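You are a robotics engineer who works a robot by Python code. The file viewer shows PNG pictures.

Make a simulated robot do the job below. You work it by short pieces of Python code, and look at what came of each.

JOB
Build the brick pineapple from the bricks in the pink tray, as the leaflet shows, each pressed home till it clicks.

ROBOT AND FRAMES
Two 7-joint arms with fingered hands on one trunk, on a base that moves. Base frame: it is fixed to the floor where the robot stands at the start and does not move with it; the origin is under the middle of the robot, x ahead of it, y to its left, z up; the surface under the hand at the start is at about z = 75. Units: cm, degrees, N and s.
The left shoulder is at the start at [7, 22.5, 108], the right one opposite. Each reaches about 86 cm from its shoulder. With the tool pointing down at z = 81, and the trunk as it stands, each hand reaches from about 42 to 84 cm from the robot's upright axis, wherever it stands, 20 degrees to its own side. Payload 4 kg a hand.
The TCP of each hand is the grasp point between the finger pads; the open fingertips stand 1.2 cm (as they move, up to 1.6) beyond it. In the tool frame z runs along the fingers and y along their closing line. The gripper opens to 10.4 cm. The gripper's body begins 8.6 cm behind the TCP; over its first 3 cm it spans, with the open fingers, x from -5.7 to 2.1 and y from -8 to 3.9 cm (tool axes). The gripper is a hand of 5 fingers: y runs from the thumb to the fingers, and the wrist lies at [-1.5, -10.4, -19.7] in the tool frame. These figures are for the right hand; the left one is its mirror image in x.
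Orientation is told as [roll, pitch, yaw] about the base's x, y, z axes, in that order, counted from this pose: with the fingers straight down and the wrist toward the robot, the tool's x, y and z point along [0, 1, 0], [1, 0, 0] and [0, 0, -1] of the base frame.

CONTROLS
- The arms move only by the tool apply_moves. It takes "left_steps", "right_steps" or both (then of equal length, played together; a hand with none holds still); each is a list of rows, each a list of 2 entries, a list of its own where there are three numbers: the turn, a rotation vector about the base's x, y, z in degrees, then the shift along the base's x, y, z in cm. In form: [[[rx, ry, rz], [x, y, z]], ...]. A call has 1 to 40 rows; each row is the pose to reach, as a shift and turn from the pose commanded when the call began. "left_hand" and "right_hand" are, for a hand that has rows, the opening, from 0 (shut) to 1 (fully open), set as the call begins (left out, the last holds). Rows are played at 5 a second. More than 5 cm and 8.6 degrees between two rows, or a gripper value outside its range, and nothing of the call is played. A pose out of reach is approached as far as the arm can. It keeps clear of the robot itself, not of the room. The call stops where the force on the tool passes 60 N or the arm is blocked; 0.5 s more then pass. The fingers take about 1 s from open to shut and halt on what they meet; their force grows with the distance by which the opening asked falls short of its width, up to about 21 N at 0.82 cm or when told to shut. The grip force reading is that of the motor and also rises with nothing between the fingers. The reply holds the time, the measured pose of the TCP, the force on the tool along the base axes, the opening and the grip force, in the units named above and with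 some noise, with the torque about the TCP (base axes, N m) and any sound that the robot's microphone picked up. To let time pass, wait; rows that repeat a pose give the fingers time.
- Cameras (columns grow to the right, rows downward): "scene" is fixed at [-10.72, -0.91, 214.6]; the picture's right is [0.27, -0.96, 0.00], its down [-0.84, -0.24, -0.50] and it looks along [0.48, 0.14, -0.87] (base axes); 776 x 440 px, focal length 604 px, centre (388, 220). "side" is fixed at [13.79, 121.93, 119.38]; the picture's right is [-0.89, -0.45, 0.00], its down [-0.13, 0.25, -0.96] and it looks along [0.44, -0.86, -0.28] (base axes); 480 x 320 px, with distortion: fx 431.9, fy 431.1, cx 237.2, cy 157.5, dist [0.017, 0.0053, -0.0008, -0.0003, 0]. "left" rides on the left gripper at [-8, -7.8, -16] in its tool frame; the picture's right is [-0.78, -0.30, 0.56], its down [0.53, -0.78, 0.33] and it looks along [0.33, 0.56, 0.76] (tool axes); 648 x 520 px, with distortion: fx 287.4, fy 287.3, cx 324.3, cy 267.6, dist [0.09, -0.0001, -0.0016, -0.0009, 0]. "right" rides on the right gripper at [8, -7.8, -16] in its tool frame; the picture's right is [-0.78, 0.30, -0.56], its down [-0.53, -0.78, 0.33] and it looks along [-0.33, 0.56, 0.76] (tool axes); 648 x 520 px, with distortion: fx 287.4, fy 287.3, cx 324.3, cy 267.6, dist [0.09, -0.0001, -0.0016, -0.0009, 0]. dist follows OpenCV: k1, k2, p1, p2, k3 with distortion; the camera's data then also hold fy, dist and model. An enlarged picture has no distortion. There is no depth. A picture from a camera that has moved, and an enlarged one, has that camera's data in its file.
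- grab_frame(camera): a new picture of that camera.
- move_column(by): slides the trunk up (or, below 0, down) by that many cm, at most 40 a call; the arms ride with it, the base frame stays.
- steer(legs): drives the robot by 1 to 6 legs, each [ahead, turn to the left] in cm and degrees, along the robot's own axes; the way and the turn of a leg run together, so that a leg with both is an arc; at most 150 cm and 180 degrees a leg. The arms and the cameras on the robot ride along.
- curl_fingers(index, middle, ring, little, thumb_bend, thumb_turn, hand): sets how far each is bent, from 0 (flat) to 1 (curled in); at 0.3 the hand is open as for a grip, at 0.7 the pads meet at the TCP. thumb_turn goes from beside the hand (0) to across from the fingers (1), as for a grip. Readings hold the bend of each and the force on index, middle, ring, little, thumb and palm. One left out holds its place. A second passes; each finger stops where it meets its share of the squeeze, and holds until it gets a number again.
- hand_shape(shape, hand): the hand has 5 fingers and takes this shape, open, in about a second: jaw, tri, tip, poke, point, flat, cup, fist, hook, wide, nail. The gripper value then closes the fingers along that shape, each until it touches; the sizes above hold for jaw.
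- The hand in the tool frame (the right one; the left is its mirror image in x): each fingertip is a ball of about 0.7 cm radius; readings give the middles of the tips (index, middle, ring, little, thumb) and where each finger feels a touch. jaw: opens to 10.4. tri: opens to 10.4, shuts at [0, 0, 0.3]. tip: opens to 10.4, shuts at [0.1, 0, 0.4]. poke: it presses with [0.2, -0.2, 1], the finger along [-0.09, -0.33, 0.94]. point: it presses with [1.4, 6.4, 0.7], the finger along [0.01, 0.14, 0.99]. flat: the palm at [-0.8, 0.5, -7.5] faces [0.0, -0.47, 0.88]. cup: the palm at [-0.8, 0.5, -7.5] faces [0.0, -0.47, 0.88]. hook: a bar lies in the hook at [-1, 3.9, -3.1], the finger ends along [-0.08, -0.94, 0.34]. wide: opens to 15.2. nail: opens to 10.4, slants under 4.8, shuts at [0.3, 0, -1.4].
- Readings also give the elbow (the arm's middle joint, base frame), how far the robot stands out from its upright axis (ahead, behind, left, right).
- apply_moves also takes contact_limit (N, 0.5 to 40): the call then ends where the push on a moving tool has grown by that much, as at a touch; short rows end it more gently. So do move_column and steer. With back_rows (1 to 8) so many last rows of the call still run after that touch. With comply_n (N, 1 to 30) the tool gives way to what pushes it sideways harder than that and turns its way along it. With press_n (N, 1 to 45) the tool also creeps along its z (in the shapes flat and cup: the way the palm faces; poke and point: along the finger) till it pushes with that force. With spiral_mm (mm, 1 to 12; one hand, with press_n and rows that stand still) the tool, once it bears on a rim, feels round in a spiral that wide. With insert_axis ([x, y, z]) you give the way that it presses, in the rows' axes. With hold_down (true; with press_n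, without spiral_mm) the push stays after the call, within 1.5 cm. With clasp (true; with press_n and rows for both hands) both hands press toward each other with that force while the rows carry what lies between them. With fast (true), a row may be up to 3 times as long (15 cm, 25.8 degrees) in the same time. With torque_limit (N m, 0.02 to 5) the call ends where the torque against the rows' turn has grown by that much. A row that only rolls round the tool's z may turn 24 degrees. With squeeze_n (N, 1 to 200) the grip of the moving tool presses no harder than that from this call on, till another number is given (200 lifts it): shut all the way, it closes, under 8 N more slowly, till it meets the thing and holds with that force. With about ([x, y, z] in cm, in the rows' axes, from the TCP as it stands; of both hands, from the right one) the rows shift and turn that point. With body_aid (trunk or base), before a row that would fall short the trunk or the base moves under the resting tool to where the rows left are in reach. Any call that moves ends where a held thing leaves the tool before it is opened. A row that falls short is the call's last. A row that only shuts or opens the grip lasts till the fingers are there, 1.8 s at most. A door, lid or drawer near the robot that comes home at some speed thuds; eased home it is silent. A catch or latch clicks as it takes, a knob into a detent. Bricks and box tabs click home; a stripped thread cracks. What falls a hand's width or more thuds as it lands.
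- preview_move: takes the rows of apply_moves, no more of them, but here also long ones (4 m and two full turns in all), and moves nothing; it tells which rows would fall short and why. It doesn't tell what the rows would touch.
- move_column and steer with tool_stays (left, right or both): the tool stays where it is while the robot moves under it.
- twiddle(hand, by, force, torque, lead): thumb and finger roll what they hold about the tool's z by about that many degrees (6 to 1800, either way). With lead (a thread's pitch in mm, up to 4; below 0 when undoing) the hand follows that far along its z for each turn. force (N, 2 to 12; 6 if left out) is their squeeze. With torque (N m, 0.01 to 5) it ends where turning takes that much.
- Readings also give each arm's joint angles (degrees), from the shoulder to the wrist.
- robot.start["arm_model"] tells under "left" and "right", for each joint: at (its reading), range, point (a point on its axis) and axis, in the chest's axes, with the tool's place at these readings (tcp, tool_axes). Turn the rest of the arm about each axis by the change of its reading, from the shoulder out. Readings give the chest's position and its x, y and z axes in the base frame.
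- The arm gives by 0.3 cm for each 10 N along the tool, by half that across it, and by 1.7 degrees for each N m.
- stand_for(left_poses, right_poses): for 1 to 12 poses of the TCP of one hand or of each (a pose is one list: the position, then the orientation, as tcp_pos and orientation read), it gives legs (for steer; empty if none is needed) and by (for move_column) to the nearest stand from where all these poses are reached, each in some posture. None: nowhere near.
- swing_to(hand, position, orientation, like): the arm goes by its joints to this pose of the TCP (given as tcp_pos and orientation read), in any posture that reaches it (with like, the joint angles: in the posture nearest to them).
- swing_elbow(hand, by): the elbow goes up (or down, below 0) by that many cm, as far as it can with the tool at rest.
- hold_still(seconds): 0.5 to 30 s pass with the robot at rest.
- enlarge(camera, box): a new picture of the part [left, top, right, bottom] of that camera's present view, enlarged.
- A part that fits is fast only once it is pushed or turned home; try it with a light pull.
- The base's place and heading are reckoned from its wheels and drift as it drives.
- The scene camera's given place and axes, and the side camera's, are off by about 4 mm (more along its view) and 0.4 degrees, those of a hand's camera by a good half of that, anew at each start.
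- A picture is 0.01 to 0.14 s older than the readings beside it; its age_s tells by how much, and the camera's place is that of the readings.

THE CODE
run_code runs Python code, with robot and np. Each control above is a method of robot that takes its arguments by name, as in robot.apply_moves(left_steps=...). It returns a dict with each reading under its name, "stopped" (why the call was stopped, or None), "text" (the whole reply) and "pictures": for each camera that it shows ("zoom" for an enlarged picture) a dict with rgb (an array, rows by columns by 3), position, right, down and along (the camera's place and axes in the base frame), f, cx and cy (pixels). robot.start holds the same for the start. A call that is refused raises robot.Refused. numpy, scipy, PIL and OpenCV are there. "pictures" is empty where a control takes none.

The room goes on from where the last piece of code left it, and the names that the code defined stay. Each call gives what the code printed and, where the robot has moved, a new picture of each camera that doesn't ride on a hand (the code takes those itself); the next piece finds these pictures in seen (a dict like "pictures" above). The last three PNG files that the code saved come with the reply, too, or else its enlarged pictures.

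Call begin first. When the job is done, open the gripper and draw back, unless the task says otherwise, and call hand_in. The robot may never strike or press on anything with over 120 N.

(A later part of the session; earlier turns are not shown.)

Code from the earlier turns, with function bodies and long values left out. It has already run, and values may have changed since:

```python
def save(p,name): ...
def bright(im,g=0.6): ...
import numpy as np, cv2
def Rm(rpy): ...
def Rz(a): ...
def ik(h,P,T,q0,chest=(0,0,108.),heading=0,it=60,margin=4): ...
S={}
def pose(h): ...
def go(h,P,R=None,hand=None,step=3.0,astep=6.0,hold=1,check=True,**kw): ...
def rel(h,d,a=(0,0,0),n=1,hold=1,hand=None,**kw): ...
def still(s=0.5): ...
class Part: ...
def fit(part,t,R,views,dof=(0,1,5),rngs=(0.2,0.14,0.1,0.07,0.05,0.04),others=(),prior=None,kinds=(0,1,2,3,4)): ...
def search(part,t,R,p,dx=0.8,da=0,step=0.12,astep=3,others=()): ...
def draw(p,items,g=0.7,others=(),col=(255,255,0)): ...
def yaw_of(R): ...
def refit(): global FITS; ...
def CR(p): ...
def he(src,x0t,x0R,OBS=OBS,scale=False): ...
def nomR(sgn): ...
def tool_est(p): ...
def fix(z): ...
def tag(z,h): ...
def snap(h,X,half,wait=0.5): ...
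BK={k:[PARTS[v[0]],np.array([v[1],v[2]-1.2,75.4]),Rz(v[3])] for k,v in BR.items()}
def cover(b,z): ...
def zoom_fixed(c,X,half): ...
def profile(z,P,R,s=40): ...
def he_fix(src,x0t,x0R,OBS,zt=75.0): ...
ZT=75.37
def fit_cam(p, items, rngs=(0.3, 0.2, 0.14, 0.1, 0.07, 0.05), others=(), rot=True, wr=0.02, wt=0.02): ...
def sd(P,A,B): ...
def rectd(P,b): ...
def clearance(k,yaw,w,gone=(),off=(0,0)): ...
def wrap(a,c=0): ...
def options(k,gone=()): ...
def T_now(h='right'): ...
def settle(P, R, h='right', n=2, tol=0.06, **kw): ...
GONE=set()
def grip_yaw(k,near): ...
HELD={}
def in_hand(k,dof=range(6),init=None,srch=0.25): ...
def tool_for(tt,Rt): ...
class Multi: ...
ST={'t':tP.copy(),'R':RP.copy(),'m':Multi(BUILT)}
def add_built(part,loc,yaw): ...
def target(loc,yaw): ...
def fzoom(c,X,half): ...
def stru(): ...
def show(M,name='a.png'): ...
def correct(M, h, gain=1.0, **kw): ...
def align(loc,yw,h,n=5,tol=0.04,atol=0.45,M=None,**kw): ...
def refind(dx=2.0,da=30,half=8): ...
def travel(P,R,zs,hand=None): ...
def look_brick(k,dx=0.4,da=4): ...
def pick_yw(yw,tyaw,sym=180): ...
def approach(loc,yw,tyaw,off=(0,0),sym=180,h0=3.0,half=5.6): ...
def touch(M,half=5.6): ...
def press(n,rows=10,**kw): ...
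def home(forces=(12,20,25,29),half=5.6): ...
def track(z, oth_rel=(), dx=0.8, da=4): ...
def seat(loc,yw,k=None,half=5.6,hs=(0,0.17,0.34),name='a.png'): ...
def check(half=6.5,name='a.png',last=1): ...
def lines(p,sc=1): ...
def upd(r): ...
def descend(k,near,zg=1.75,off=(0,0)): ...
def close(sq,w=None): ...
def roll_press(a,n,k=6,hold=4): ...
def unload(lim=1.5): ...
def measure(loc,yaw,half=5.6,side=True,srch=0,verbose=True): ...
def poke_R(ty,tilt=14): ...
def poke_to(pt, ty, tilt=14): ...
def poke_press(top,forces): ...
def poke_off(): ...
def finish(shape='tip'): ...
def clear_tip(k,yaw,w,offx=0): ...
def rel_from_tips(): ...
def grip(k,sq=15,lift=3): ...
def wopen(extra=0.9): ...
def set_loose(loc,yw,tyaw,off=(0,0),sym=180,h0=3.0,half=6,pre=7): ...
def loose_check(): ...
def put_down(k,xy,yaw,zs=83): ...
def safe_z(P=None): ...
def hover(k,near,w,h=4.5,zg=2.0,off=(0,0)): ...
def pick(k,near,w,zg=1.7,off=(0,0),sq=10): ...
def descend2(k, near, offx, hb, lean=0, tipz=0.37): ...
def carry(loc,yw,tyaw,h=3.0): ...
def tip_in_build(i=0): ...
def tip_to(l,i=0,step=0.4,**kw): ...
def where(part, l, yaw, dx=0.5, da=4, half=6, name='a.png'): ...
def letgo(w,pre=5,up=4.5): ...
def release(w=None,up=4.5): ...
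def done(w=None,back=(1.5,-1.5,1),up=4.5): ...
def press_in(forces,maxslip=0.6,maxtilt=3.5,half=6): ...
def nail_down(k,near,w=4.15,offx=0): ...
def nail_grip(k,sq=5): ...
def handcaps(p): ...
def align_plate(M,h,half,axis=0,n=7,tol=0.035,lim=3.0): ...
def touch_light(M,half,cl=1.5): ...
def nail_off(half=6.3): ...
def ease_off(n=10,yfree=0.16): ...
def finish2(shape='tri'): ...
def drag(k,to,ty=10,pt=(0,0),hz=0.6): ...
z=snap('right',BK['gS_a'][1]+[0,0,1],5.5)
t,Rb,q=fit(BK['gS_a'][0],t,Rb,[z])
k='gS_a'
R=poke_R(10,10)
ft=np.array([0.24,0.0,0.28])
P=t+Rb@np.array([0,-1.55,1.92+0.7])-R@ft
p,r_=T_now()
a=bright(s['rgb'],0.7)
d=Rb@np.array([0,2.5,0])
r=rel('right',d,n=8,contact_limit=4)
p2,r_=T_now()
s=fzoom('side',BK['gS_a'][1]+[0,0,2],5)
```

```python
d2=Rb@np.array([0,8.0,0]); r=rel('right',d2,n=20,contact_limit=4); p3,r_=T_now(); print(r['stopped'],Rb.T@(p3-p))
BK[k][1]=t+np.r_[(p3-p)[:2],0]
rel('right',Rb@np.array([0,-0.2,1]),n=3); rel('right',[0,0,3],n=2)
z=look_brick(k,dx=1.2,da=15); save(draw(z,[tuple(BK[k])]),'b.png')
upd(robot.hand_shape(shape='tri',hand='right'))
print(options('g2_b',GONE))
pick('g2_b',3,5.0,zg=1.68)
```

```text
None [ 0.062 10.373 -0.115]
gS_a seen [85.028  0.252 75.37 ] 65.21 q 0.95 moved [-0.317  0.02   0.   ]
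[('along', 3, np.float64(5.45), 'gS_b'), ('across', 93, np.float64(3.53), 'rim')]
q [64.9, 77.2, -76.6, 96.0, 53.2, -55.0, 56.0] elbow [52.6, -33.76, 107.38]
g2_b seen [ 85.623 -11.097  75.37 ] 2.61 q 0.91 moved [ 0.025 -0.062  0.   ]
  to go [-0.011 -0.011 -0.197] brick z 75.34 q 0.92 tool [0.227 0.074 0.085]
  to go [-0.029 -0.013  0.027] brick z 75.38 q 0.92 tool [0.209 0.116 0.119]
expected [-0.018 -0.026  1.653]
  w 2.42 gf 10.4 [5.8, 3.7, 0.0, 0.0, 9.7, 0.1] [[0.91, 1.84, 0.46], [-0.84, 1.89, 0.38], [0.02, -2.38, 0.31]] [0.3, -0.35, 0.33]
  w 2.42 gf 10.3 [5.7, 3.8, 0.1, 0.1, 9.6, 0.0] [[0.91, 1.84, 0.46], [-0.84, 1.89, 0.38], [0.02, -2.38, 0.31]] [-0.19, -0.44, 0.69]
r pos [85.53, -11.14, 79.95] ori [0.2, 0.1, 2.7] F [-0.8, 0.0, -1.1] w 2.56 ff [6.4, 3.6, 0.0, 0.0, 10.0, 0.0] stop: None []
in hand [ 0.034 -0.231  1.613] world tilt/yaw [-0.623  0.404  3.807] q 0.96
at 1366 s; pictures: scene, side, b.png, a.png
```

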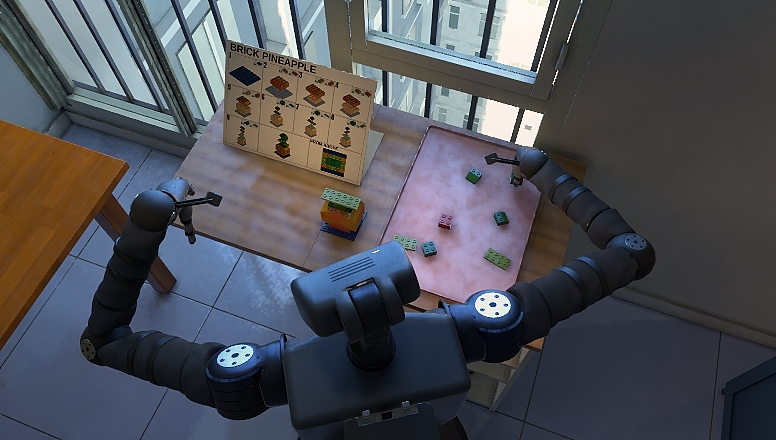

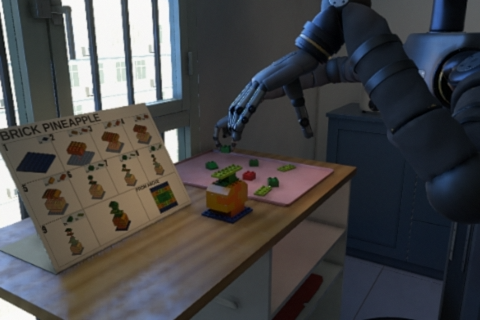

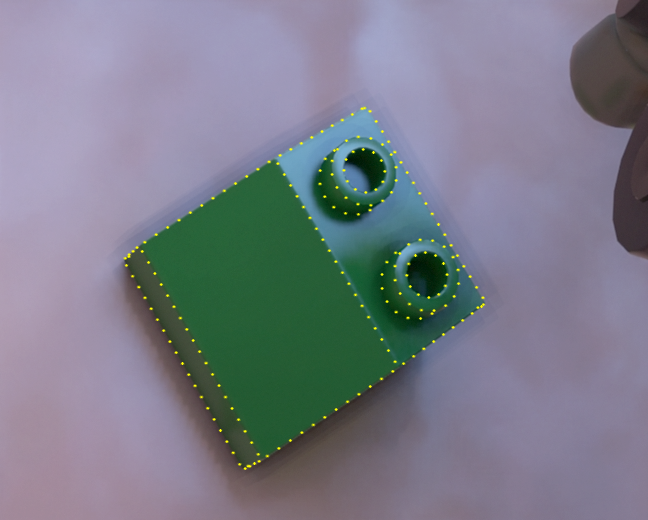

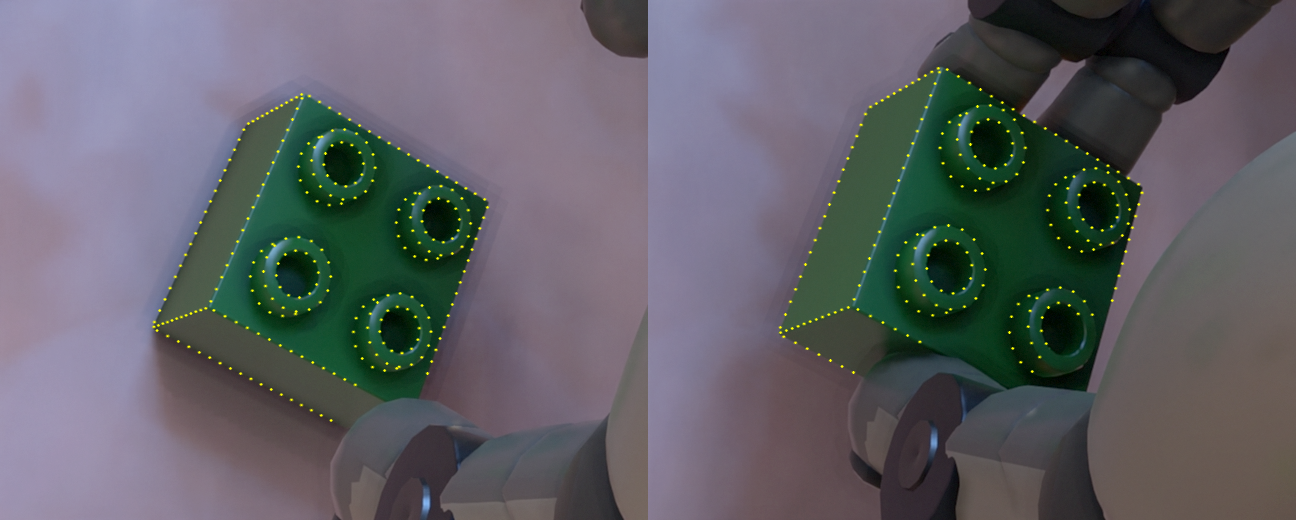

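```python
go('right',[78,0,86],0)
for ch in (115,119,123):
    c=np.array(S['chest position']); c[2]=ch
    for zz,y in ((88,-5),(93,-5),(98,-5),(89,85),(96,85)):
        q,e=ik('right',np.array([63,30.8,zz]),Rm([0,0,y]),S['right_joint angles'],c,27.7); print(ch,zz,y,q.round(0),round(e,2))
upd(robot.move_column(by=118-S['chest position'][2],tool_stays='right')); print(S['chest position'])
M=set_loose((0,0,11.52),0,-5,sym=90,half=6.5)
```

```text
115 88 -5 [  90.   12. -103.   96.   56.  -95.  119.] 0.0
115 93 -5 [ 100.   12. -105.   97.   65.  -93.  119.] 0.0
115 98 -5 [ 108.   11. -106.   97.   73.  -92.  117.] 0.0
115 89 85 [ 70.  32. -75.  99.  70. -60.   7.] 0.0
115 96 85 [ 79.  32. -74. 100.  77. -65.   9.] 0.0
119 88 -5 [  82.   12. -100.   94.   48.  -96.  118.] 0.0
119 93 -5 [  92.   12. -104.   96.   58.  -94.  119.] 0.0
119 98 -5 [ 102.   12. -106.   97.   67.  -93.  119.] 0.0
119 89 85 [ 66.  31. -75.  97.  66. -57.   6.] 0.0
119 96 85 [ 74.  32. -75.  99.  73. -62.   8.] 0.0
123 88 -5 [ 72.  12. -95.  91.  39. -97. 114.] 0.0
123 93 -5 [  84.   12. -101.   95.   50.  -96.  118.] 0.0
123 98 -5 [  94.   12. -104.   97.   60.  -94.  120.] 0.0
123 89 85 [ 61.  31. -76.  94.  63. -53.   4.] 0.0
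123 96 85 [ 69.  32. -75.  98.  69. -59.   7.] 0.0
[13.82, 7.2, 118.42]
tool [63.249 30.675 91.133] [ 0.827 -0.259 -6.894]
q [76.3, 13.0, -87.0, 95.4, 42.1, -106.0, 111.6] [61.22, 0.12, 110.98]
err [-0.011  0.024  3.209] rot [0.07 0.39 0.62] | cam1 [ 0.04 -0.02  3.12] | q 0.92 0.78 build q 0.67 0.57 moved [-0.04  0.   -0.03] rel [ 0.07 -0.28  1.5 ]
err [ 0.052 -0.039  0.731] rot [-0.18 -0.34  0.33] | cam1 [ 0.05 -0.05  0.72] | q 0.94 0.73 build q 0.65 0.58 moved [ 0.07  0.07 -0.06] rel [ 0.05 -0.25  1.56]
err [-0.076  0.032  0.618] rot [-0.16 -0.28  0.3 ] | cam1 [-0.07  0.02  0.61] | q 0.90 0.72 build q 0.64 0.57 moved [-0.   -0.09 -0.08] rel [ 0.05 -0.26  1.56]
err [0.019 0.024 0.683] rot [ 0.22 -0.05 -0.19] | cam1 [0.02 0.01 0.66] | q 0.92 0.75 build q 0.64 0.57 moved [-0.    0.1   0.06] rel [ 0.05 -0.26  1.55]
stopped []
err [-0.009  0.002  0.359] rot [-0.31  0.04  0.1 ] | cam1 [-0.   -0.01  0.33] | q 0.92 0.73 build q 0.64 0.57 moved [-0.07 -0.11 -0.14] rel [ 0.04 -0.27  1.52]
[0.38, 0.15, 1.05]
at 1381 s; pictures: scene, side, a.png
```

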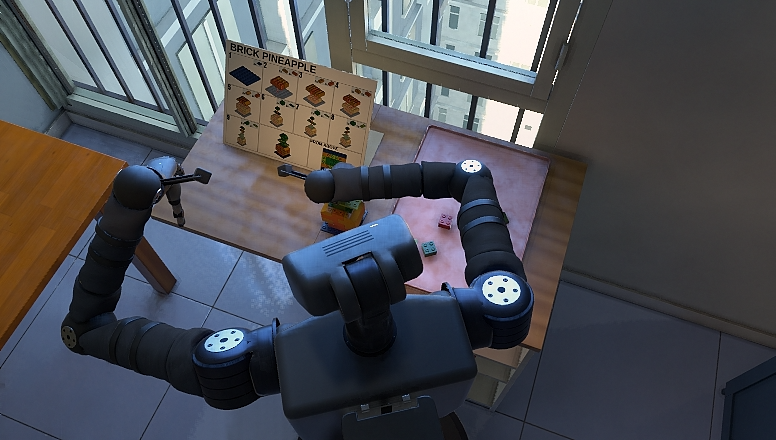

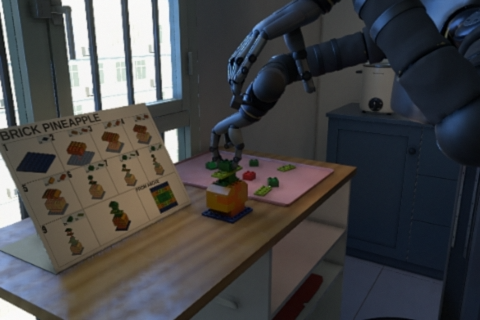

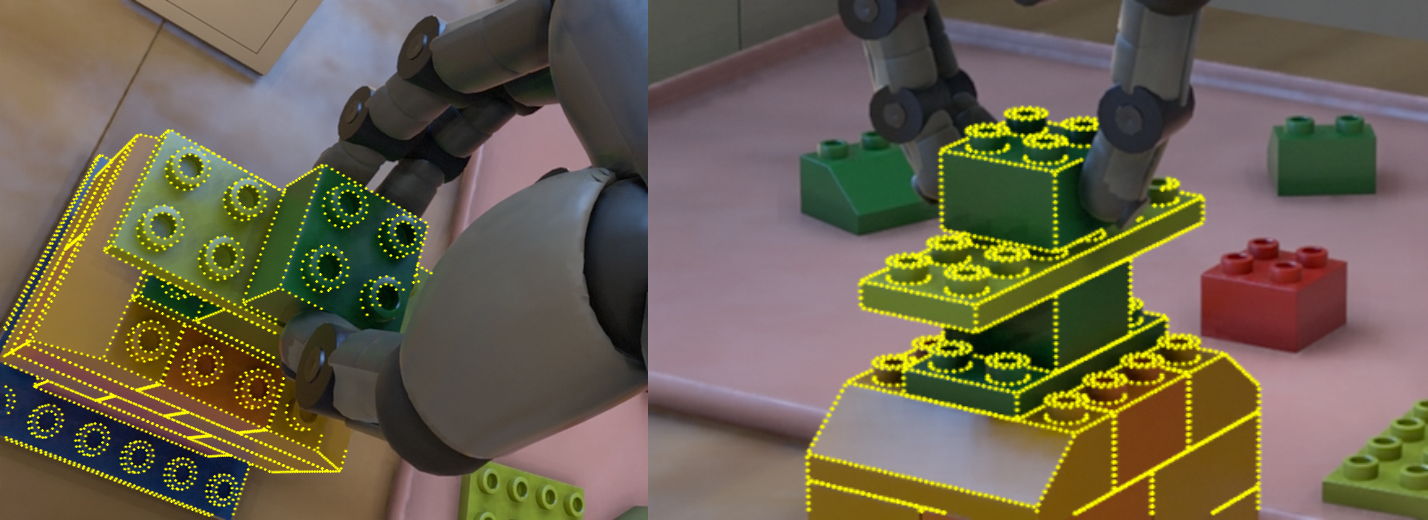

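```python
M,ck=press_in((8,13,17),half=6.5); print(ck)
def done(w=None,back=(0.5,-1.5,1),up=4.5,half=8):
    release(w,up); add_built(BK[HELD['k']][0],HELD['loc'],HELD['yw']); HELD['loose']=()
    rel('right',back,n=2); return check(half=half,name='b.png')
if ck: _=done()
```

```text
press 8 z [63.29, 30.65, 88.44] F [-0.9, 0.4, 7.3] [-0.24, 1.07, 6.6] w 2.43 []
err [-0.002 -0.001  0.325] rot [ 0.32 -0.2   0.01] | cam1 [-0.02 -0.01  0.33] | q 0.91 0.71 build q 0.64 0.58 moved [ 0.03 -0.02  0.  ] rel [-0.02 -0.27  1.47]
   >> (1385.1, ['heard: click'])
press 13 z [63.26, 30.69, 87.97] F [0.2, 0.0, 13.1] [-0.23, 0.45, 10.41] w 2.44 ['heard: click']
True
unloaded [0.0, 1.12, 2.74] [11.7, 8.7, 0.0, 0.0, 20.7, 0.0]
r pos [63.38, 30.58, 87.95] ori [0.7, -0.5, -7.9] F [0.1, -0.1, 0.6] w 4.53 ff [0.1, 0.0, 0.0, 0.0, 0.1, 0.1] stop: None ["right joints allow a turn about the tool's z of: [80.0, -250.0]"]
build [62.969 30.664 75.   ] -6.15 moved [-0.045 -0.056  0.   ] -0.19 q 0.59
  part at [ 0.    0.   11.52] off [-0.003 -0.01   0.002] [-0.338  0.173 -0.093] q 0.64
at 1396 s; pictures: scene, side, a.png, b.png
```

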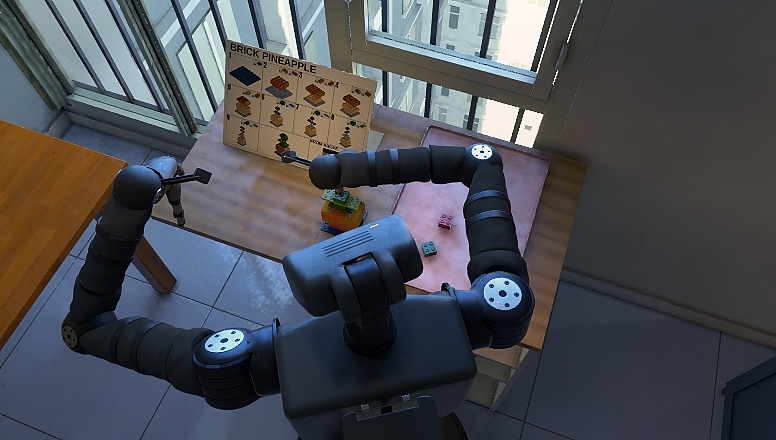

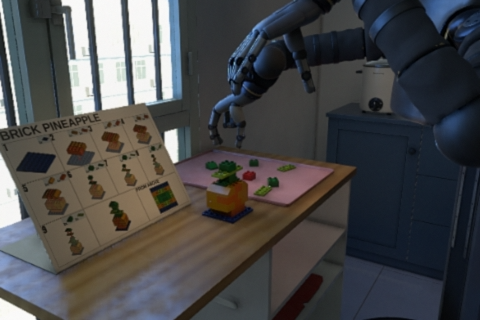

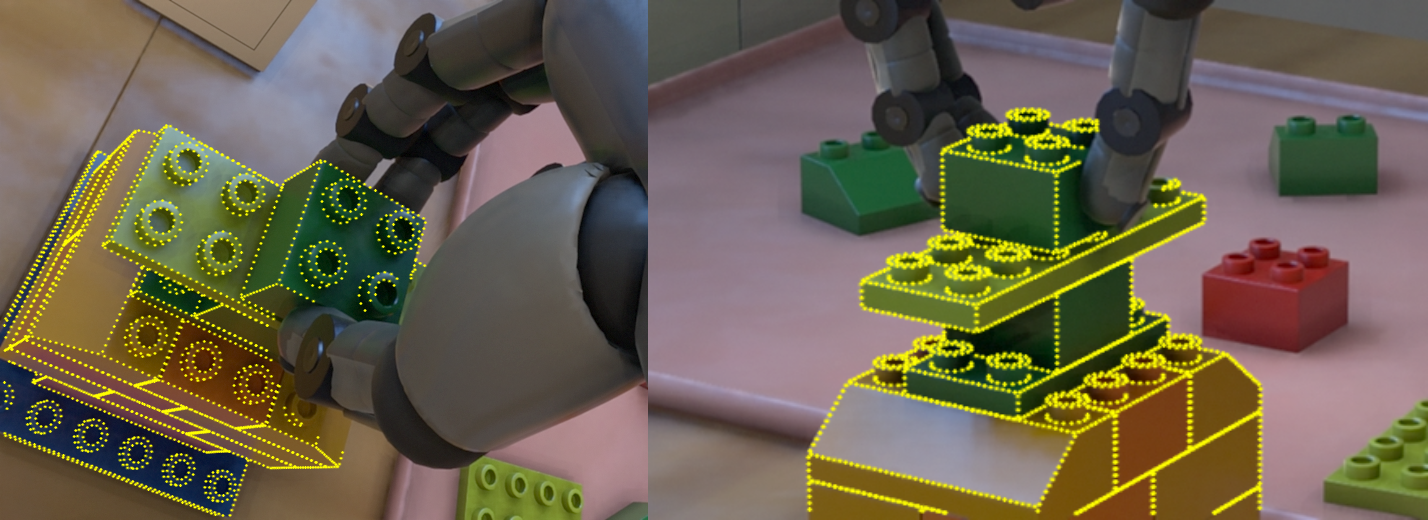

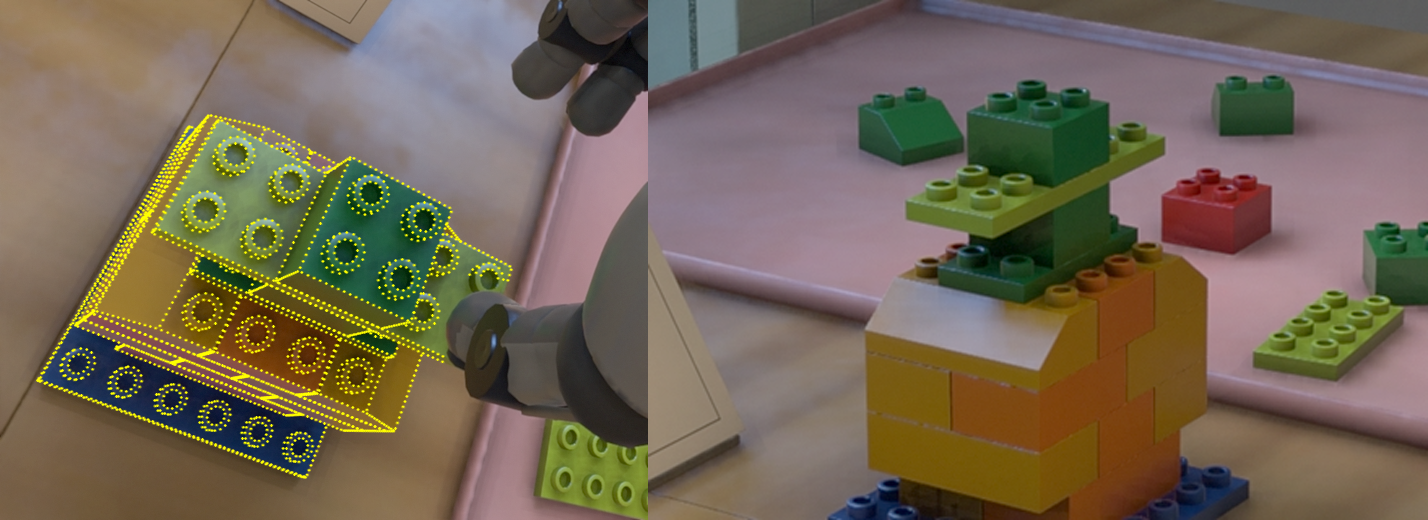

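```python
for ch in (118,122,126):
    c=np.array(S['chest position']); c[2]=ch
    for P,y in (((62,-10.4,75),-20),((62,-10.4,81),-20),((70,0,85),-20),((60.1,7,77),31),((60.1,7,83),31),((60.5,13.5,75),1),((60.5,13.5,82),1)):
        q,e=ik('right',np.array(P,float),Rm([0,0,y]),S['right_joint angles'],c,27.7); print(ch,P,y,q.round(0),round(e,2))
print(safe_z())
```

```text
118 (62, -10.4, 75) -20 [ 23.  77. -72. 128.  11. -79. 119.] 0.0
118 (62, -10.4, 81) -20 [ 35.  83. -76. 137.  19. -83. 117.] 0.0
118 (70, 0, 85) -20 [ 61.  64. -83. 123.  34. -93. 110.] 0.0
118 (60.1, 7, 77) 31 [ 38.  63. -78. 128.  12. -64.  77.] 0.0
118 (60.1, 7, 83) 31 [ 47.  66. -79. 135.  22. -70.  76.] 0.0
118 (60.5, 13.5, 75) 1 [ 41.  40. -80. 117.  11. -94. 101.] 0.0
118 (60.5, 13.5, 82) 1 [ 59.  42. -90. 125.  25. -99. 109.] 0.0
122 (62, -10.4, 75) -20 [ 17.  72. -69. 122.   6. -77. 119.] 0.0
122 (62, -10.4, 81) -20 [ 27.  79. -74. 131.  13. -81. 119.] 0.0
122 (70, 0, 85) -20 [ 52.  62. -79. 119.  28. -91. 110.] 0.0
122 (60.1, 7, 77) 31 [ 33.  60. -78. 122.   7. -61.  78.] 0.0
122 (60.1, 7, 83) 31 [ 41.  64. -79. 131.  15. -66.  76.] 0.0
122 (60.5, 13.5, 75) 1 [ 33.  38. -75. 111.   4. -89.  99.] 0.0
122 (60.5, 13.5, 82) 1 [ 48.  41. -84. 120.  16. -97. 104.] 0.0
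126 (62, -10.4, 75) -20 [ 11.  67. -65. 115.   2. -74. 119.] 0.0
126 (62, -10.4, 81) -20 [ 20.  74. -70. 125.   8. -78. 119.] 0.0
126 (70, 0, 85) -20 [ 44.  59. -76. 115.  22. -88. 109.] 0.0
126 (60.1, 7, 77) 31 [ 28.  57. -77. 116.   3. -57.  79.] 0.0
126 (60.1, 7, 83) 31 [ 35.  61. -78. 125.  10. -63.  77.] 0.0
126 (60.5, 13.5, 75) 1 [ 27.  35. -72. 104.  -1. -84.  97.] 0.0
126 (60.5, 13.5, 82) 1 [ 39.  39. -79. 115.   9. -93. 101.] 0.0
93.94
at 1396 s; pictures: none, as the robot has not moved
```

```python
go('right',[70,12,94],-10); go('right',[70,-2,85],-18)
upd(robot.move_column(by=122-S['chest position'][2],tool_stays='right')); print(S['chest position'])
z0=nail_down('lP4_b',-20)
z=snap('right',BK['lP4_b'][1],5); s=fzoom('side',BK['lP4_b'][1],7); print(S['right_joint angles'])
save(np.hstack([draw(z,[tuple(BK['lP4_b'])]),cv2.resize(bright(s['rgb'],0.7),(780,520))]),'a.png')
```

```text
[13.84, 7.37, 121.75]
tips [ 0.1   2.85 -1.38] [ 0.23 -2.93 -1.54]
lP4_b seen [ 62.072 -10.389  75.37 ] 70.02 q 0.95 moved [ 0.073 -0.019  0.   ]
[-0.008  0.027  1.311]
touch [0.056 0.129 0.071] [1.8, 0.0, 0.0, 0.0, 0.1, 0.0] [[0.5, 2.49, -0.59], None, None, None, None]
[53.9, 71.3, -111.5, 121.5, 9.1, -75.0, 132.1]
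at 1412 s; pictures: scene, side, a.png
```

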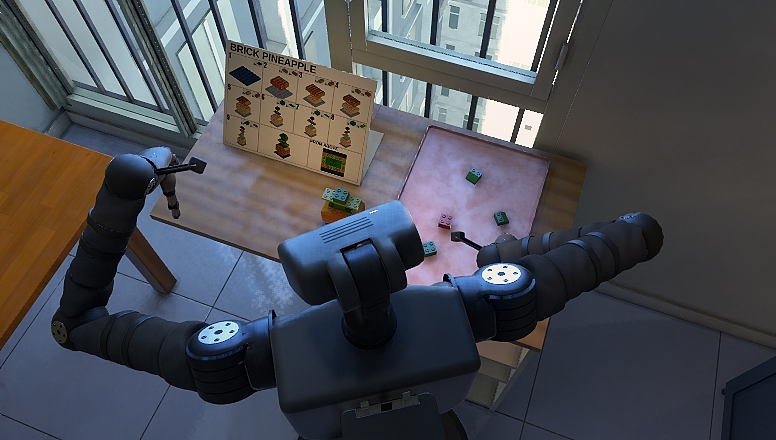

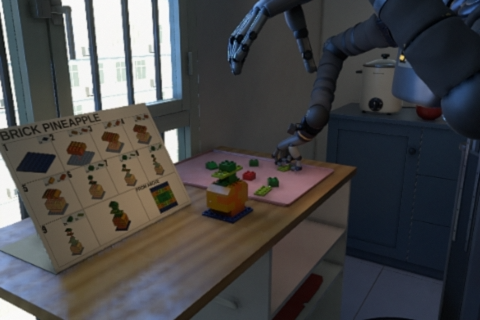

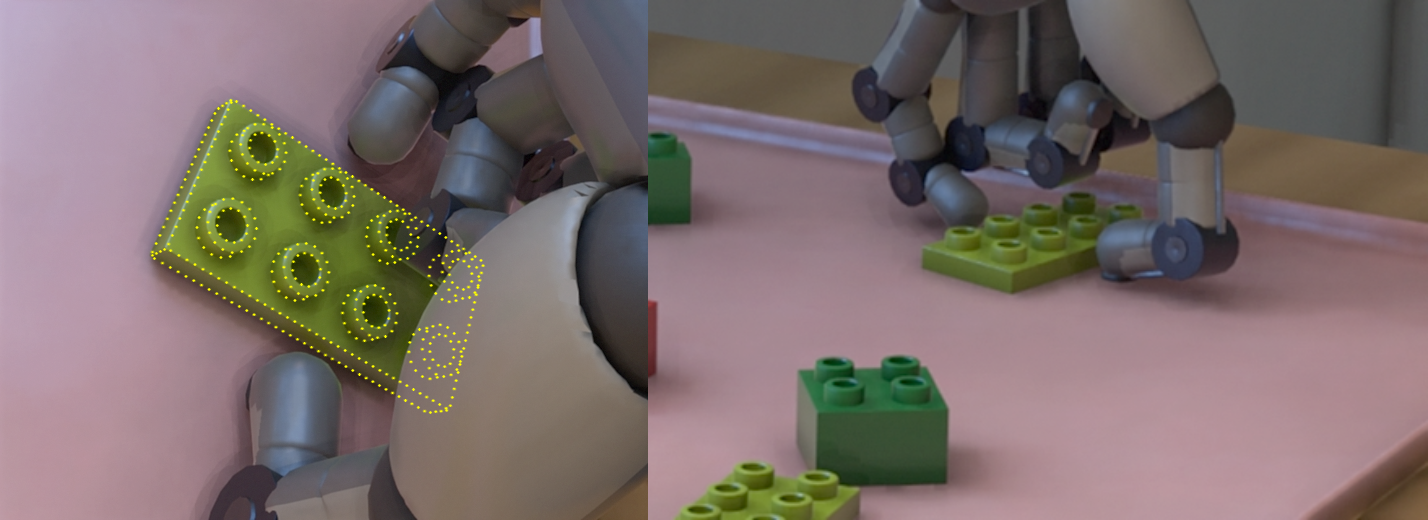

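```python
z,it=nail_grip('lP4_b')
s=fzoom('side',it[1],7)
save(np.hstack([draw(z,[it]),cv2.resize(bright(s['rgb'],0.7),(780,520))]),'a.png')
```

```text
press 3 z [62.09, -10.47, 74.7] F [-0.4, 0.1, 3.6] [0.18, 0.3, 2.38] w 4.27 []
r pos [61.9, -10.59, 74.73] ori [-0.1, 0.0, -20.1] F [-0.3, 0.2, 3.3] w 2.74 ff [7.5, 0.0, 0.0, 0.0, 6.2, 0.0] stop: None ["right joints allow a turn about the tool's z of: [80.0, -350.0]"]
5.1 [[0.18, 2.02, -1.34], [0.28, -2.2, -1.48]] [[0.27, 1.5, -1.02], None, None, None, [0.05, -1.65, -0.96]]
expected [ 0.139  0.043 -0.645]
None
r pos [61.99, -10.4, 77.12] ori [-0.1, 0.0, -20.2] F [-0.9, -0.1, -1.0] w 2.64 ff [4.5, 0.0, 0.1, 0.0, 4.4, 0.0] stop: None []
[[0.18, 2.02, -1.34], [0.28, -2.2, -1.48]] [[-0.03, 1.53, -1.02], None, None, None, [-0.03, -1.6, -0.9]]
in hand [ 0.122 -0.067 -0.532] world tilt/yaw [-0.3    6.122 69.836] q 0.97
at 1418 s; pictures: scene, side, a.png
```

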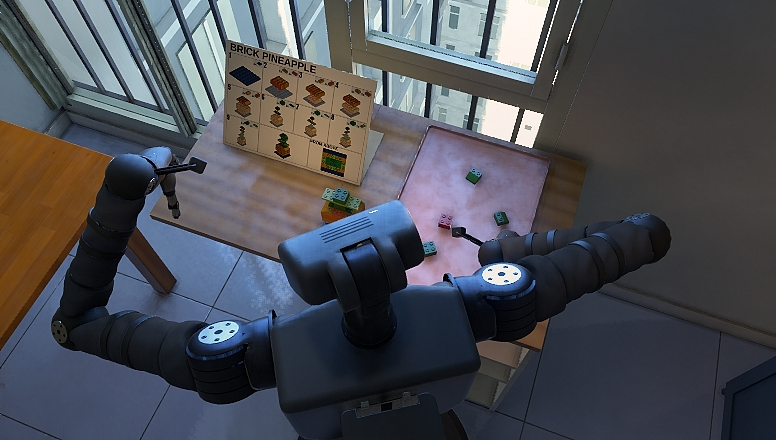

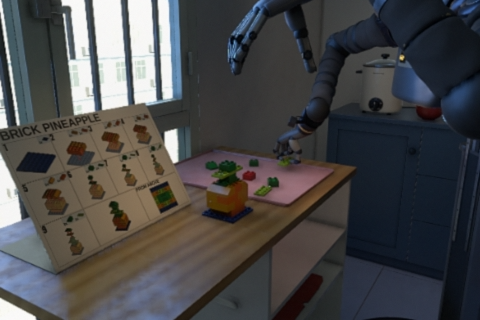

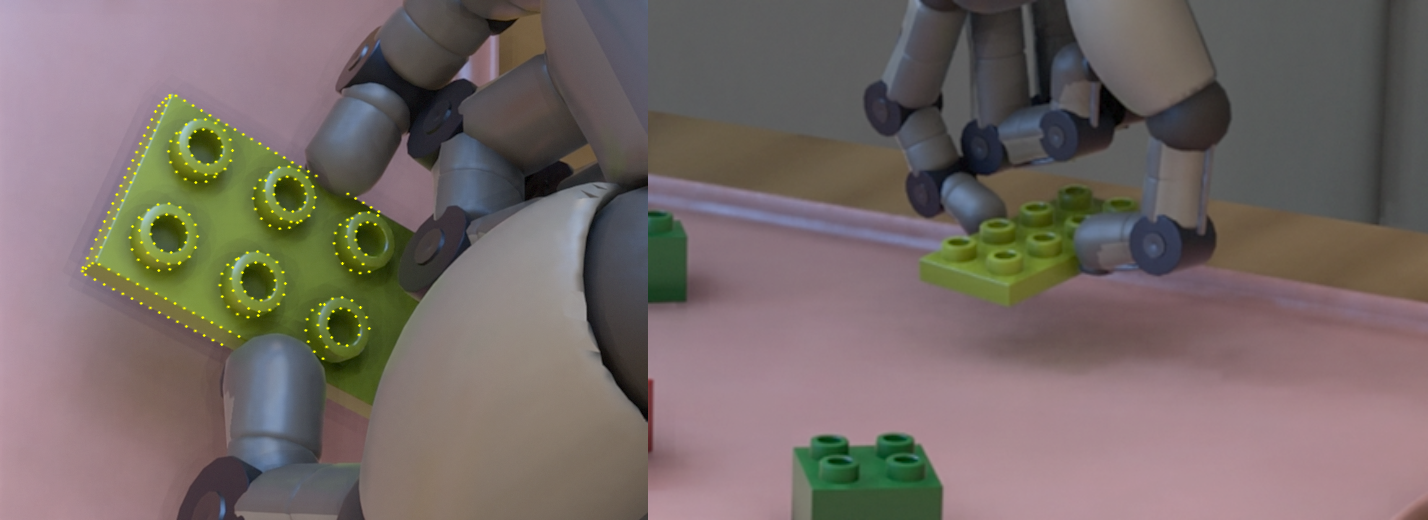

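```python
go('right',[64,-8,81],-15); go('right',[70,0,86],30); go('right',[66,10,93],84)
z,it=in_hand('lP4_b',srch=0.2); print(S['right_joint angles'])
loc=(0,0,13.44); yw=pick_yw(0,84); HELD['loc'],HELD['yw']=loc,yw
carry(np.array(loc),yw,84,2.5)
M=measure(loc,yw,half=6.5,srch=0.25); show(M); print(S['right_finger forces'],S.get('right_touch'))
```

```text
in hand [ 0.08  -0.102 -0.486] world tilt/yaw [ -0.877  10.615 175.47 ] q 0.95
[91.3, 66.9, -108.5, 114.2, 91.7, -37.5, -13.5]
tool [62.97  30.759 90.446] [10.668  0.96  82.6  ]
q [83.0, 31.1, -102.6, 89.2, 94.0, -37.0, 2.0] [63.51, -9.49, 118.08]
err [-0.194 -0.118  2.449] rot [ 0.4  -1.22 -0.94] | cam1 [-0.19 -0.11  2.44] | q 0.94 0.74 build q 0.57 0.53 moved [ 0.02  0.04 -0.01] rel [ 0.1  -0.1  -0.49]
[5.9, 0.0, 0.1, 0.0, 5.9, 0.0] [[-0.06, 1.42, -0.89], None, None, None, [-0.12, -1.63, -0.74]]
at 1429 s; pictures: scene, side, a.png
```

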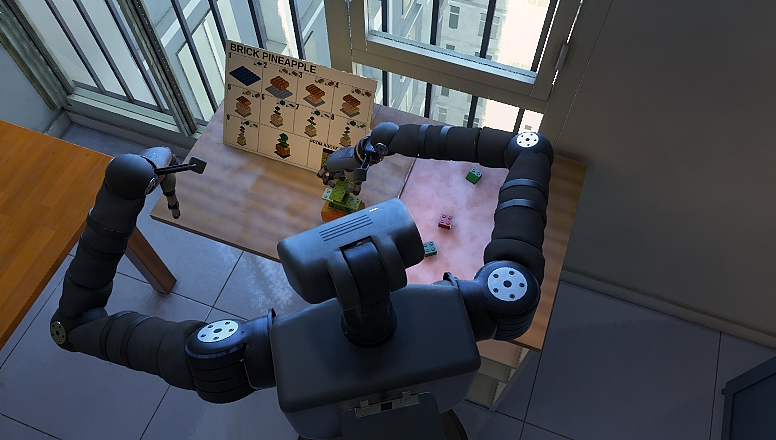

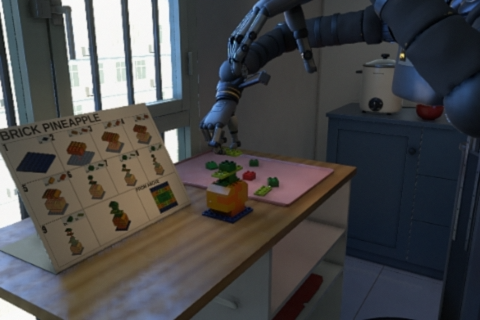

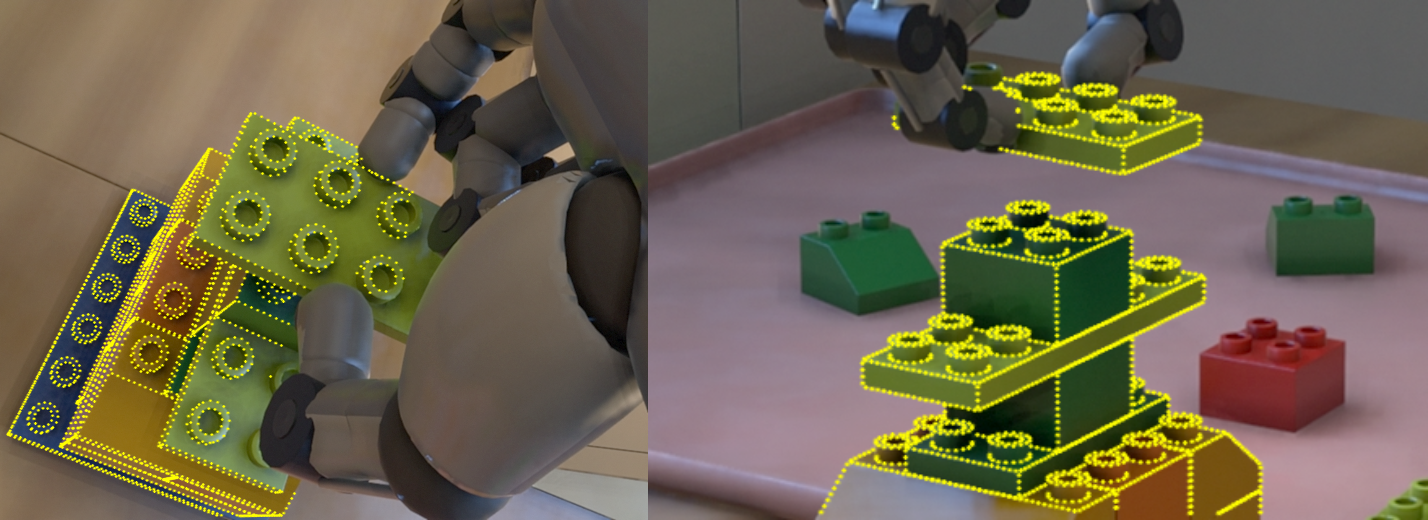

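```python
M=align_plate(M,1.0,6.5,axis=1,n=1)
M=align_plate(M,0.65,6.5,axis=1); show(M)
if np.linalg.norm(M['e'][:2])<0.05: M=touch_light(M,6.5)
```

```text
err [0.077 0.004 0.898] rot [ 0.18 -1.42 -0.46] | cam1 [0.07 0.01 0.89] | q 0.91 0.76 build q 0.57 0.55 moved [ 0.   -0.    0.04] rel [ 0.09 -0.1  -0.49]
err [-0.043  0.051  0.655] rot [-0.2  -1.5   0.07] | cam1 [-0.05  0.05  0.66] | q 0.92 0.79 build q 0.56 0.54 moved [ 0.   -0.01 -0.05] rel [ 0.1  -0.1  -0.49]
err [ 0.085 -0.048  0.592] rot [ 0.92 -2.63  2.52] | cam1 [ 0.08 -0.05  0.59] | q 0.89 0.78 build q 0.55 0.56 moved [ 0.    0.05 -0.  ] rel [ 0.02 -0.11 -0.46]
err [ 0.017 -0.013  0.628] rot [ 0.87 -2.87  0.81] | cam1 [ 0.01 -0.01  0.62] | q 0.92 0.76 build q 0.55 0.56 moved [-0.03 -0.07 -0.03] rel [ 0.01 -0.12 -0.47]
err [-0.03   0.026  0.621] rot [ 0.16 -2.58 -1.87] | cam1 [-0.04  0.02  0.63] | q 0.90 0.76 build q 0.54 0.56 moved [0.04 0.02 0.05] rel [ 0.06 -0.12 -0.44]
err [-0.022  0.027  0.602] rot [ 0.12 -2.71 -0.41] | cam1 [-0.03  0.02  0.6 ] | q 0.92 0.77 build q 0.55 0.56 moved [ 0.01  0.01 -0.03] rel [ 0.07 -0.12 -0.45]
not stopped
err [ 0.003 -0.014  0.381] rot [ 0.33 -1.41 -0.32] | cam1 [-0.   -0.02  0.38] | q 0.93 0.76 build q 0.56 0.58 moved [-0.02 -0.07  0.02] rel [ 0.07 -0.12 -0.46]
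[0.84, -0.01, 0.73] [4.8, 0.1, 0.0, 0.0, 4.5, 0.0]
at 1440 s; pictures: scene, side, a.png
```

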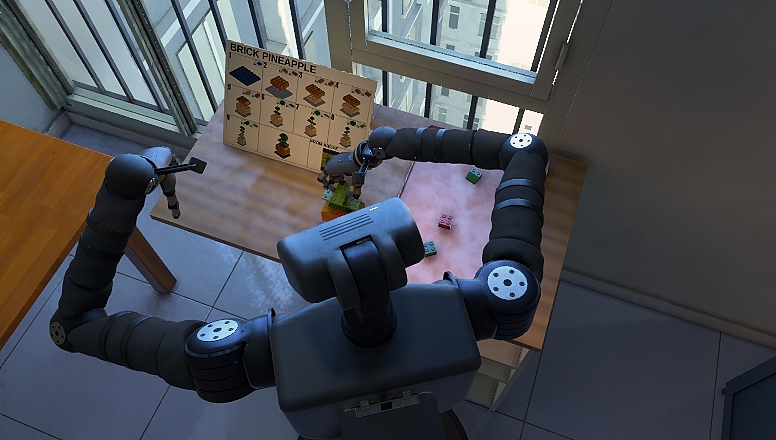

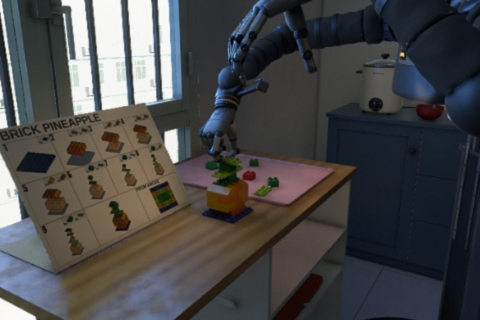

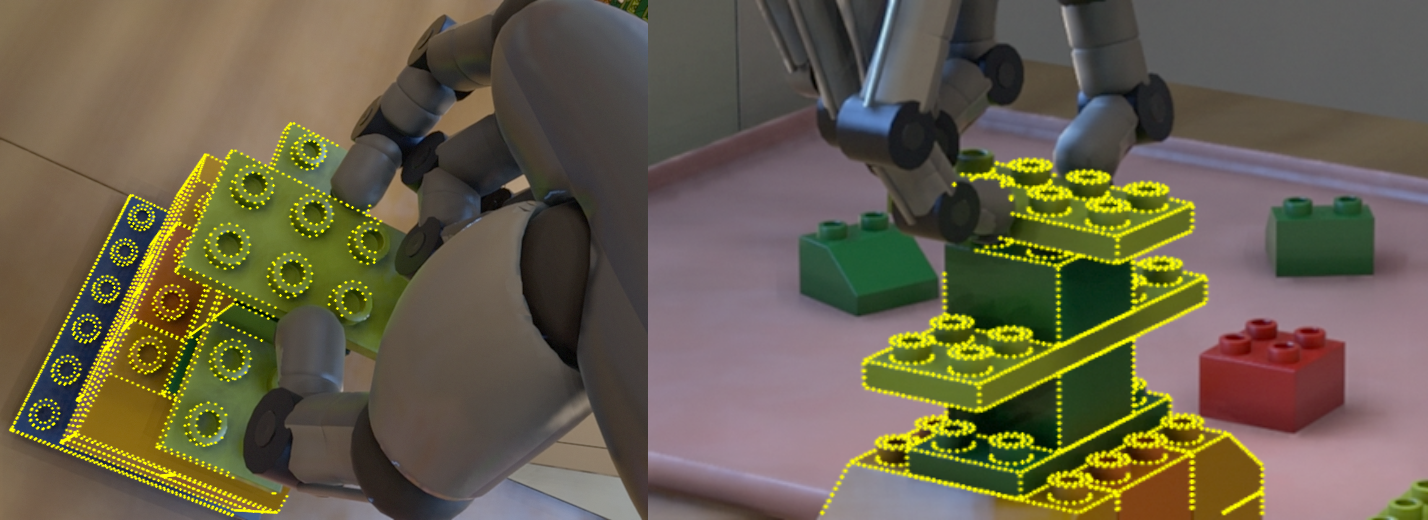

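```python
r=rel('right',[0,0,-0.08],n=2,contact_limit=1.0); M=measure(HELD['loc'],HELD['yw'],half=6.5); print(S['right_mean force'])
assert np.linalg.norm(M['e'][:2])<0.05 and M['e'][2]<0.385
M=nail_off()
```

```text
err [ 0.007 -0.011  0.353] rot [ 0.36 -0.13 -0.27] | cam1 [ 0.   -0.01  0.34] | q 0.95 0.77 build q 0.54 0.58 moved [ 0.01 -0.    0.01] rel [ 0.08 -0.12 -0.47]
[0.03, -0.23, 0.93]
4.09 [0.1, 0.1, 0.1, 0.1, 0.1, 0.1]
build [62.947 30.64  75.   ] -6.07 moved [-0.073  0.02   0.   ] 0.08 q 0.49
seat: off [ 0.005 -0.005  0.347] rot [ 0.47  -0.027 -0.189] q 0.74
at 1447 s; pictures: scene, side, b.png
```

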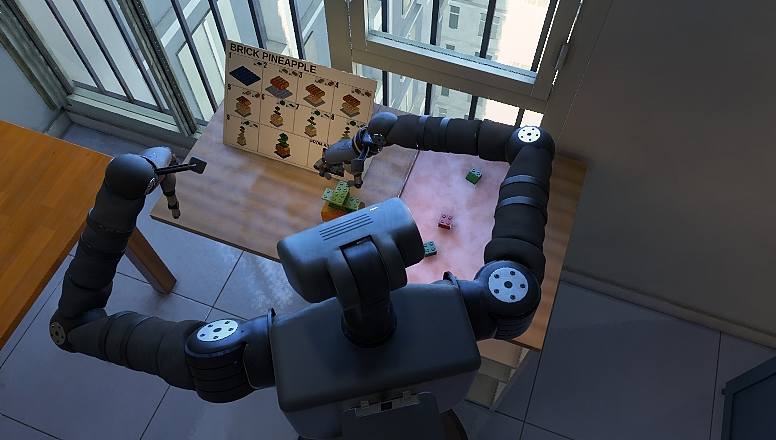

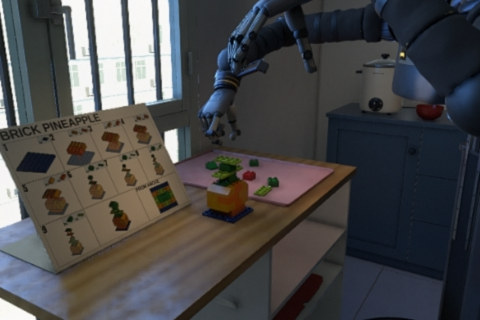

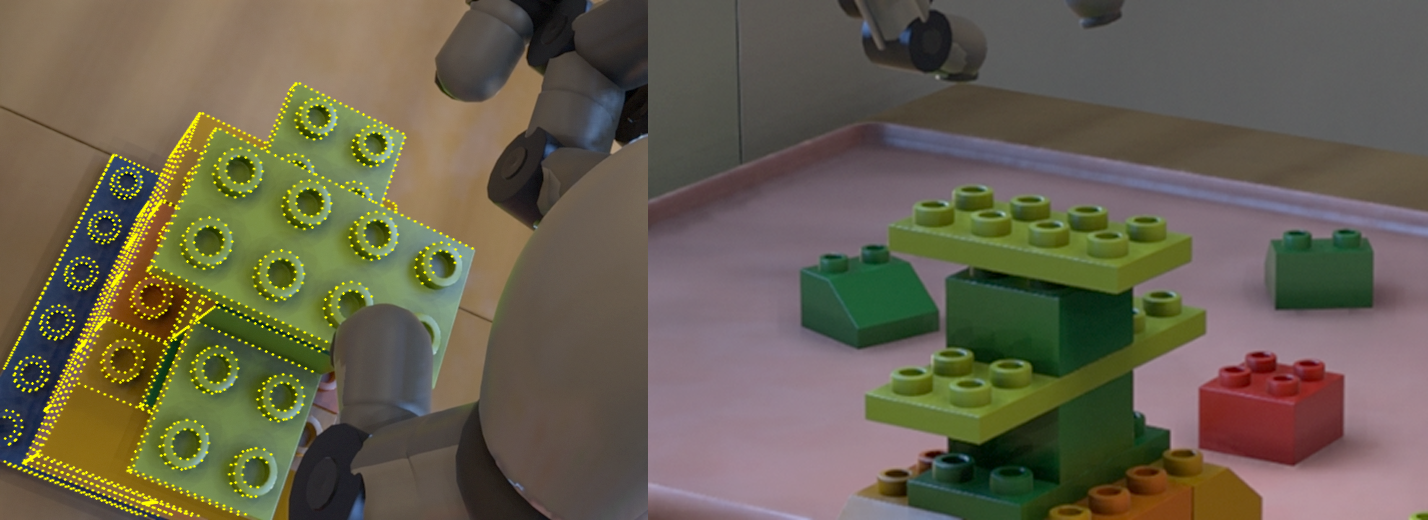

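```python
rel('right',[0,0,3],n=2)
upd(robot.hand_shape(shape='poke',hand='right')); still(1)
p=pose('right')[0]; go('right',p,poke_R(15,18))
top=poke_to((0,0,13.44+0.35+0.64),ty=15,tilt=18)
s=fzoom('side',top-[0,0,2],7.0); save(bright(s['rgb'],0.7),'a.png')
```

```text
build [62.978 30.663 75.   ] -6.09 moved [-0.043  0.043  0.   ] 0.07 q 0.65
off [ 0.078 -0.001 -0.013]
touch tip rel [0.057 0.079 1.041] [1.2, 0.0, 0.0, 0.0, 0.0, 0.1]
at 1459 s; pictures: scene, side, a.png
```

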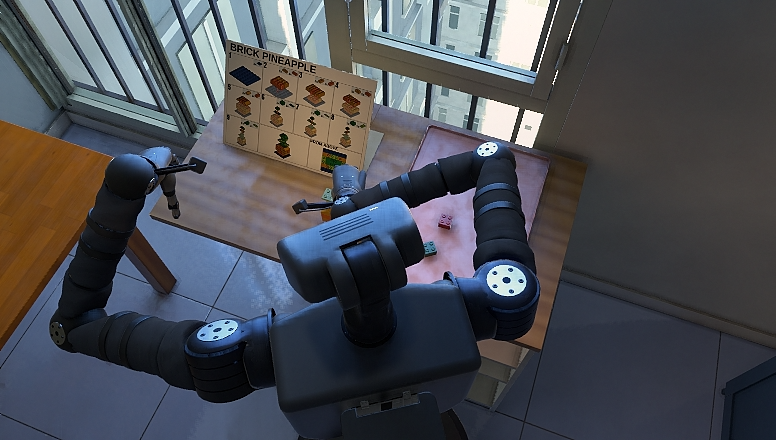

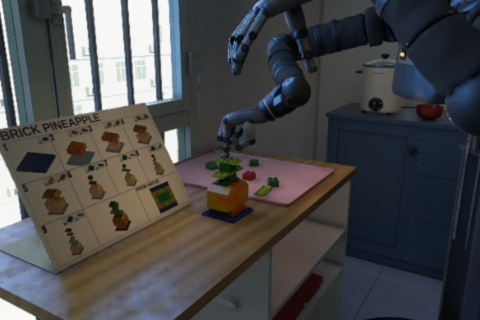

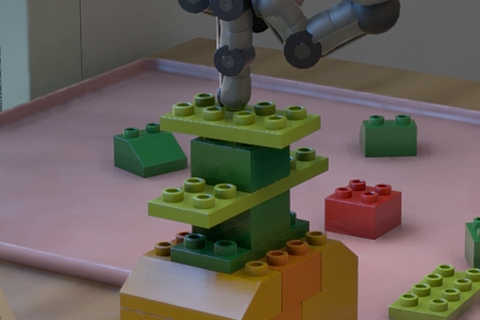

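```python
def poke_press(top,forces,latmax=3.5):
    for n in forces:
        r=press(n,rows=8); p,r_=T_now(); print('   tip rel',ST['R'].T@(p+r_@S['right_fingertips'][0]-top),S['right_fingertips'][0],S['right_finger forces'])
        if 'click' in r['text']: return True
        F=np.array(r['right_mean force'])
        if np.linalg.norm(F[:2])>max(2.0,0.22*F[2]): print('sideways force too high'); return False
    return False
ck=poke_press(top,(4,8,12,15,17)); print(ck)
s=fzoom('side',top-[0,0,2],7.0); save(bright(s['rgb'],0.7),'a.png')
```

```text
press 4 z [62.95, 30.38, 90.73] F [1.4, -0.6, 5.1] [0.67, 0.56, 3.46] w 0.01 []
   tip rel [0.088 0.084 1.087] [0.2, 0.1, 0.3] [5.3, 0.0, 0.1, 0.0, 0.1, 0.0]
press 8 z [62.9, 30.53, 90.54] F [1.5, 1.1, 8.0] [0.81, 0.72, 6.26] w 0.01 []
   tip rel [0.073 0.118 0.924] [0.2, 0.1, 0.3] [8.6, 0.0, 0.0, 0.0, 0.1, 0.0]
press 12 z [63.02, 30.48, 90.41] F [0.8, 0.1, 11.9] [0.87, -0.2, 11.12] w 0.01 []
   tip rel [0.175 0.151 0.809] [0.2, 0.1, 0.3] [11.9, 0.0, 0.0, 0.0, 0.1, 0.0]
press 15 z [62.99, 30.49, 90.38] F [0.6, -0.5, 14.8] [0.56, -0.51, 14.46] w 0.01 []
   tip rel [-0.062  0.16   0.757] [0.29, -0.04, 0.28] [15.0, 0.0, 0.0, 0.0, 0.0, 0.0]
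   >> (1468.4, ['heard: click'])
press 17 z [62.86, 30.55, 90.26] F [-2.0, -2.7, 16.7] [0.36, -2.24, 15.61] w 0.01 ['heard: click']
   tip rel [-0.031  0.122  0.584] [0.2, 0.06, 0.34] [16.3, 0.1, 0.1, 0.0, 0.0, 0.1]
True
at 1468 s; pictures: scene, side, a.png
```

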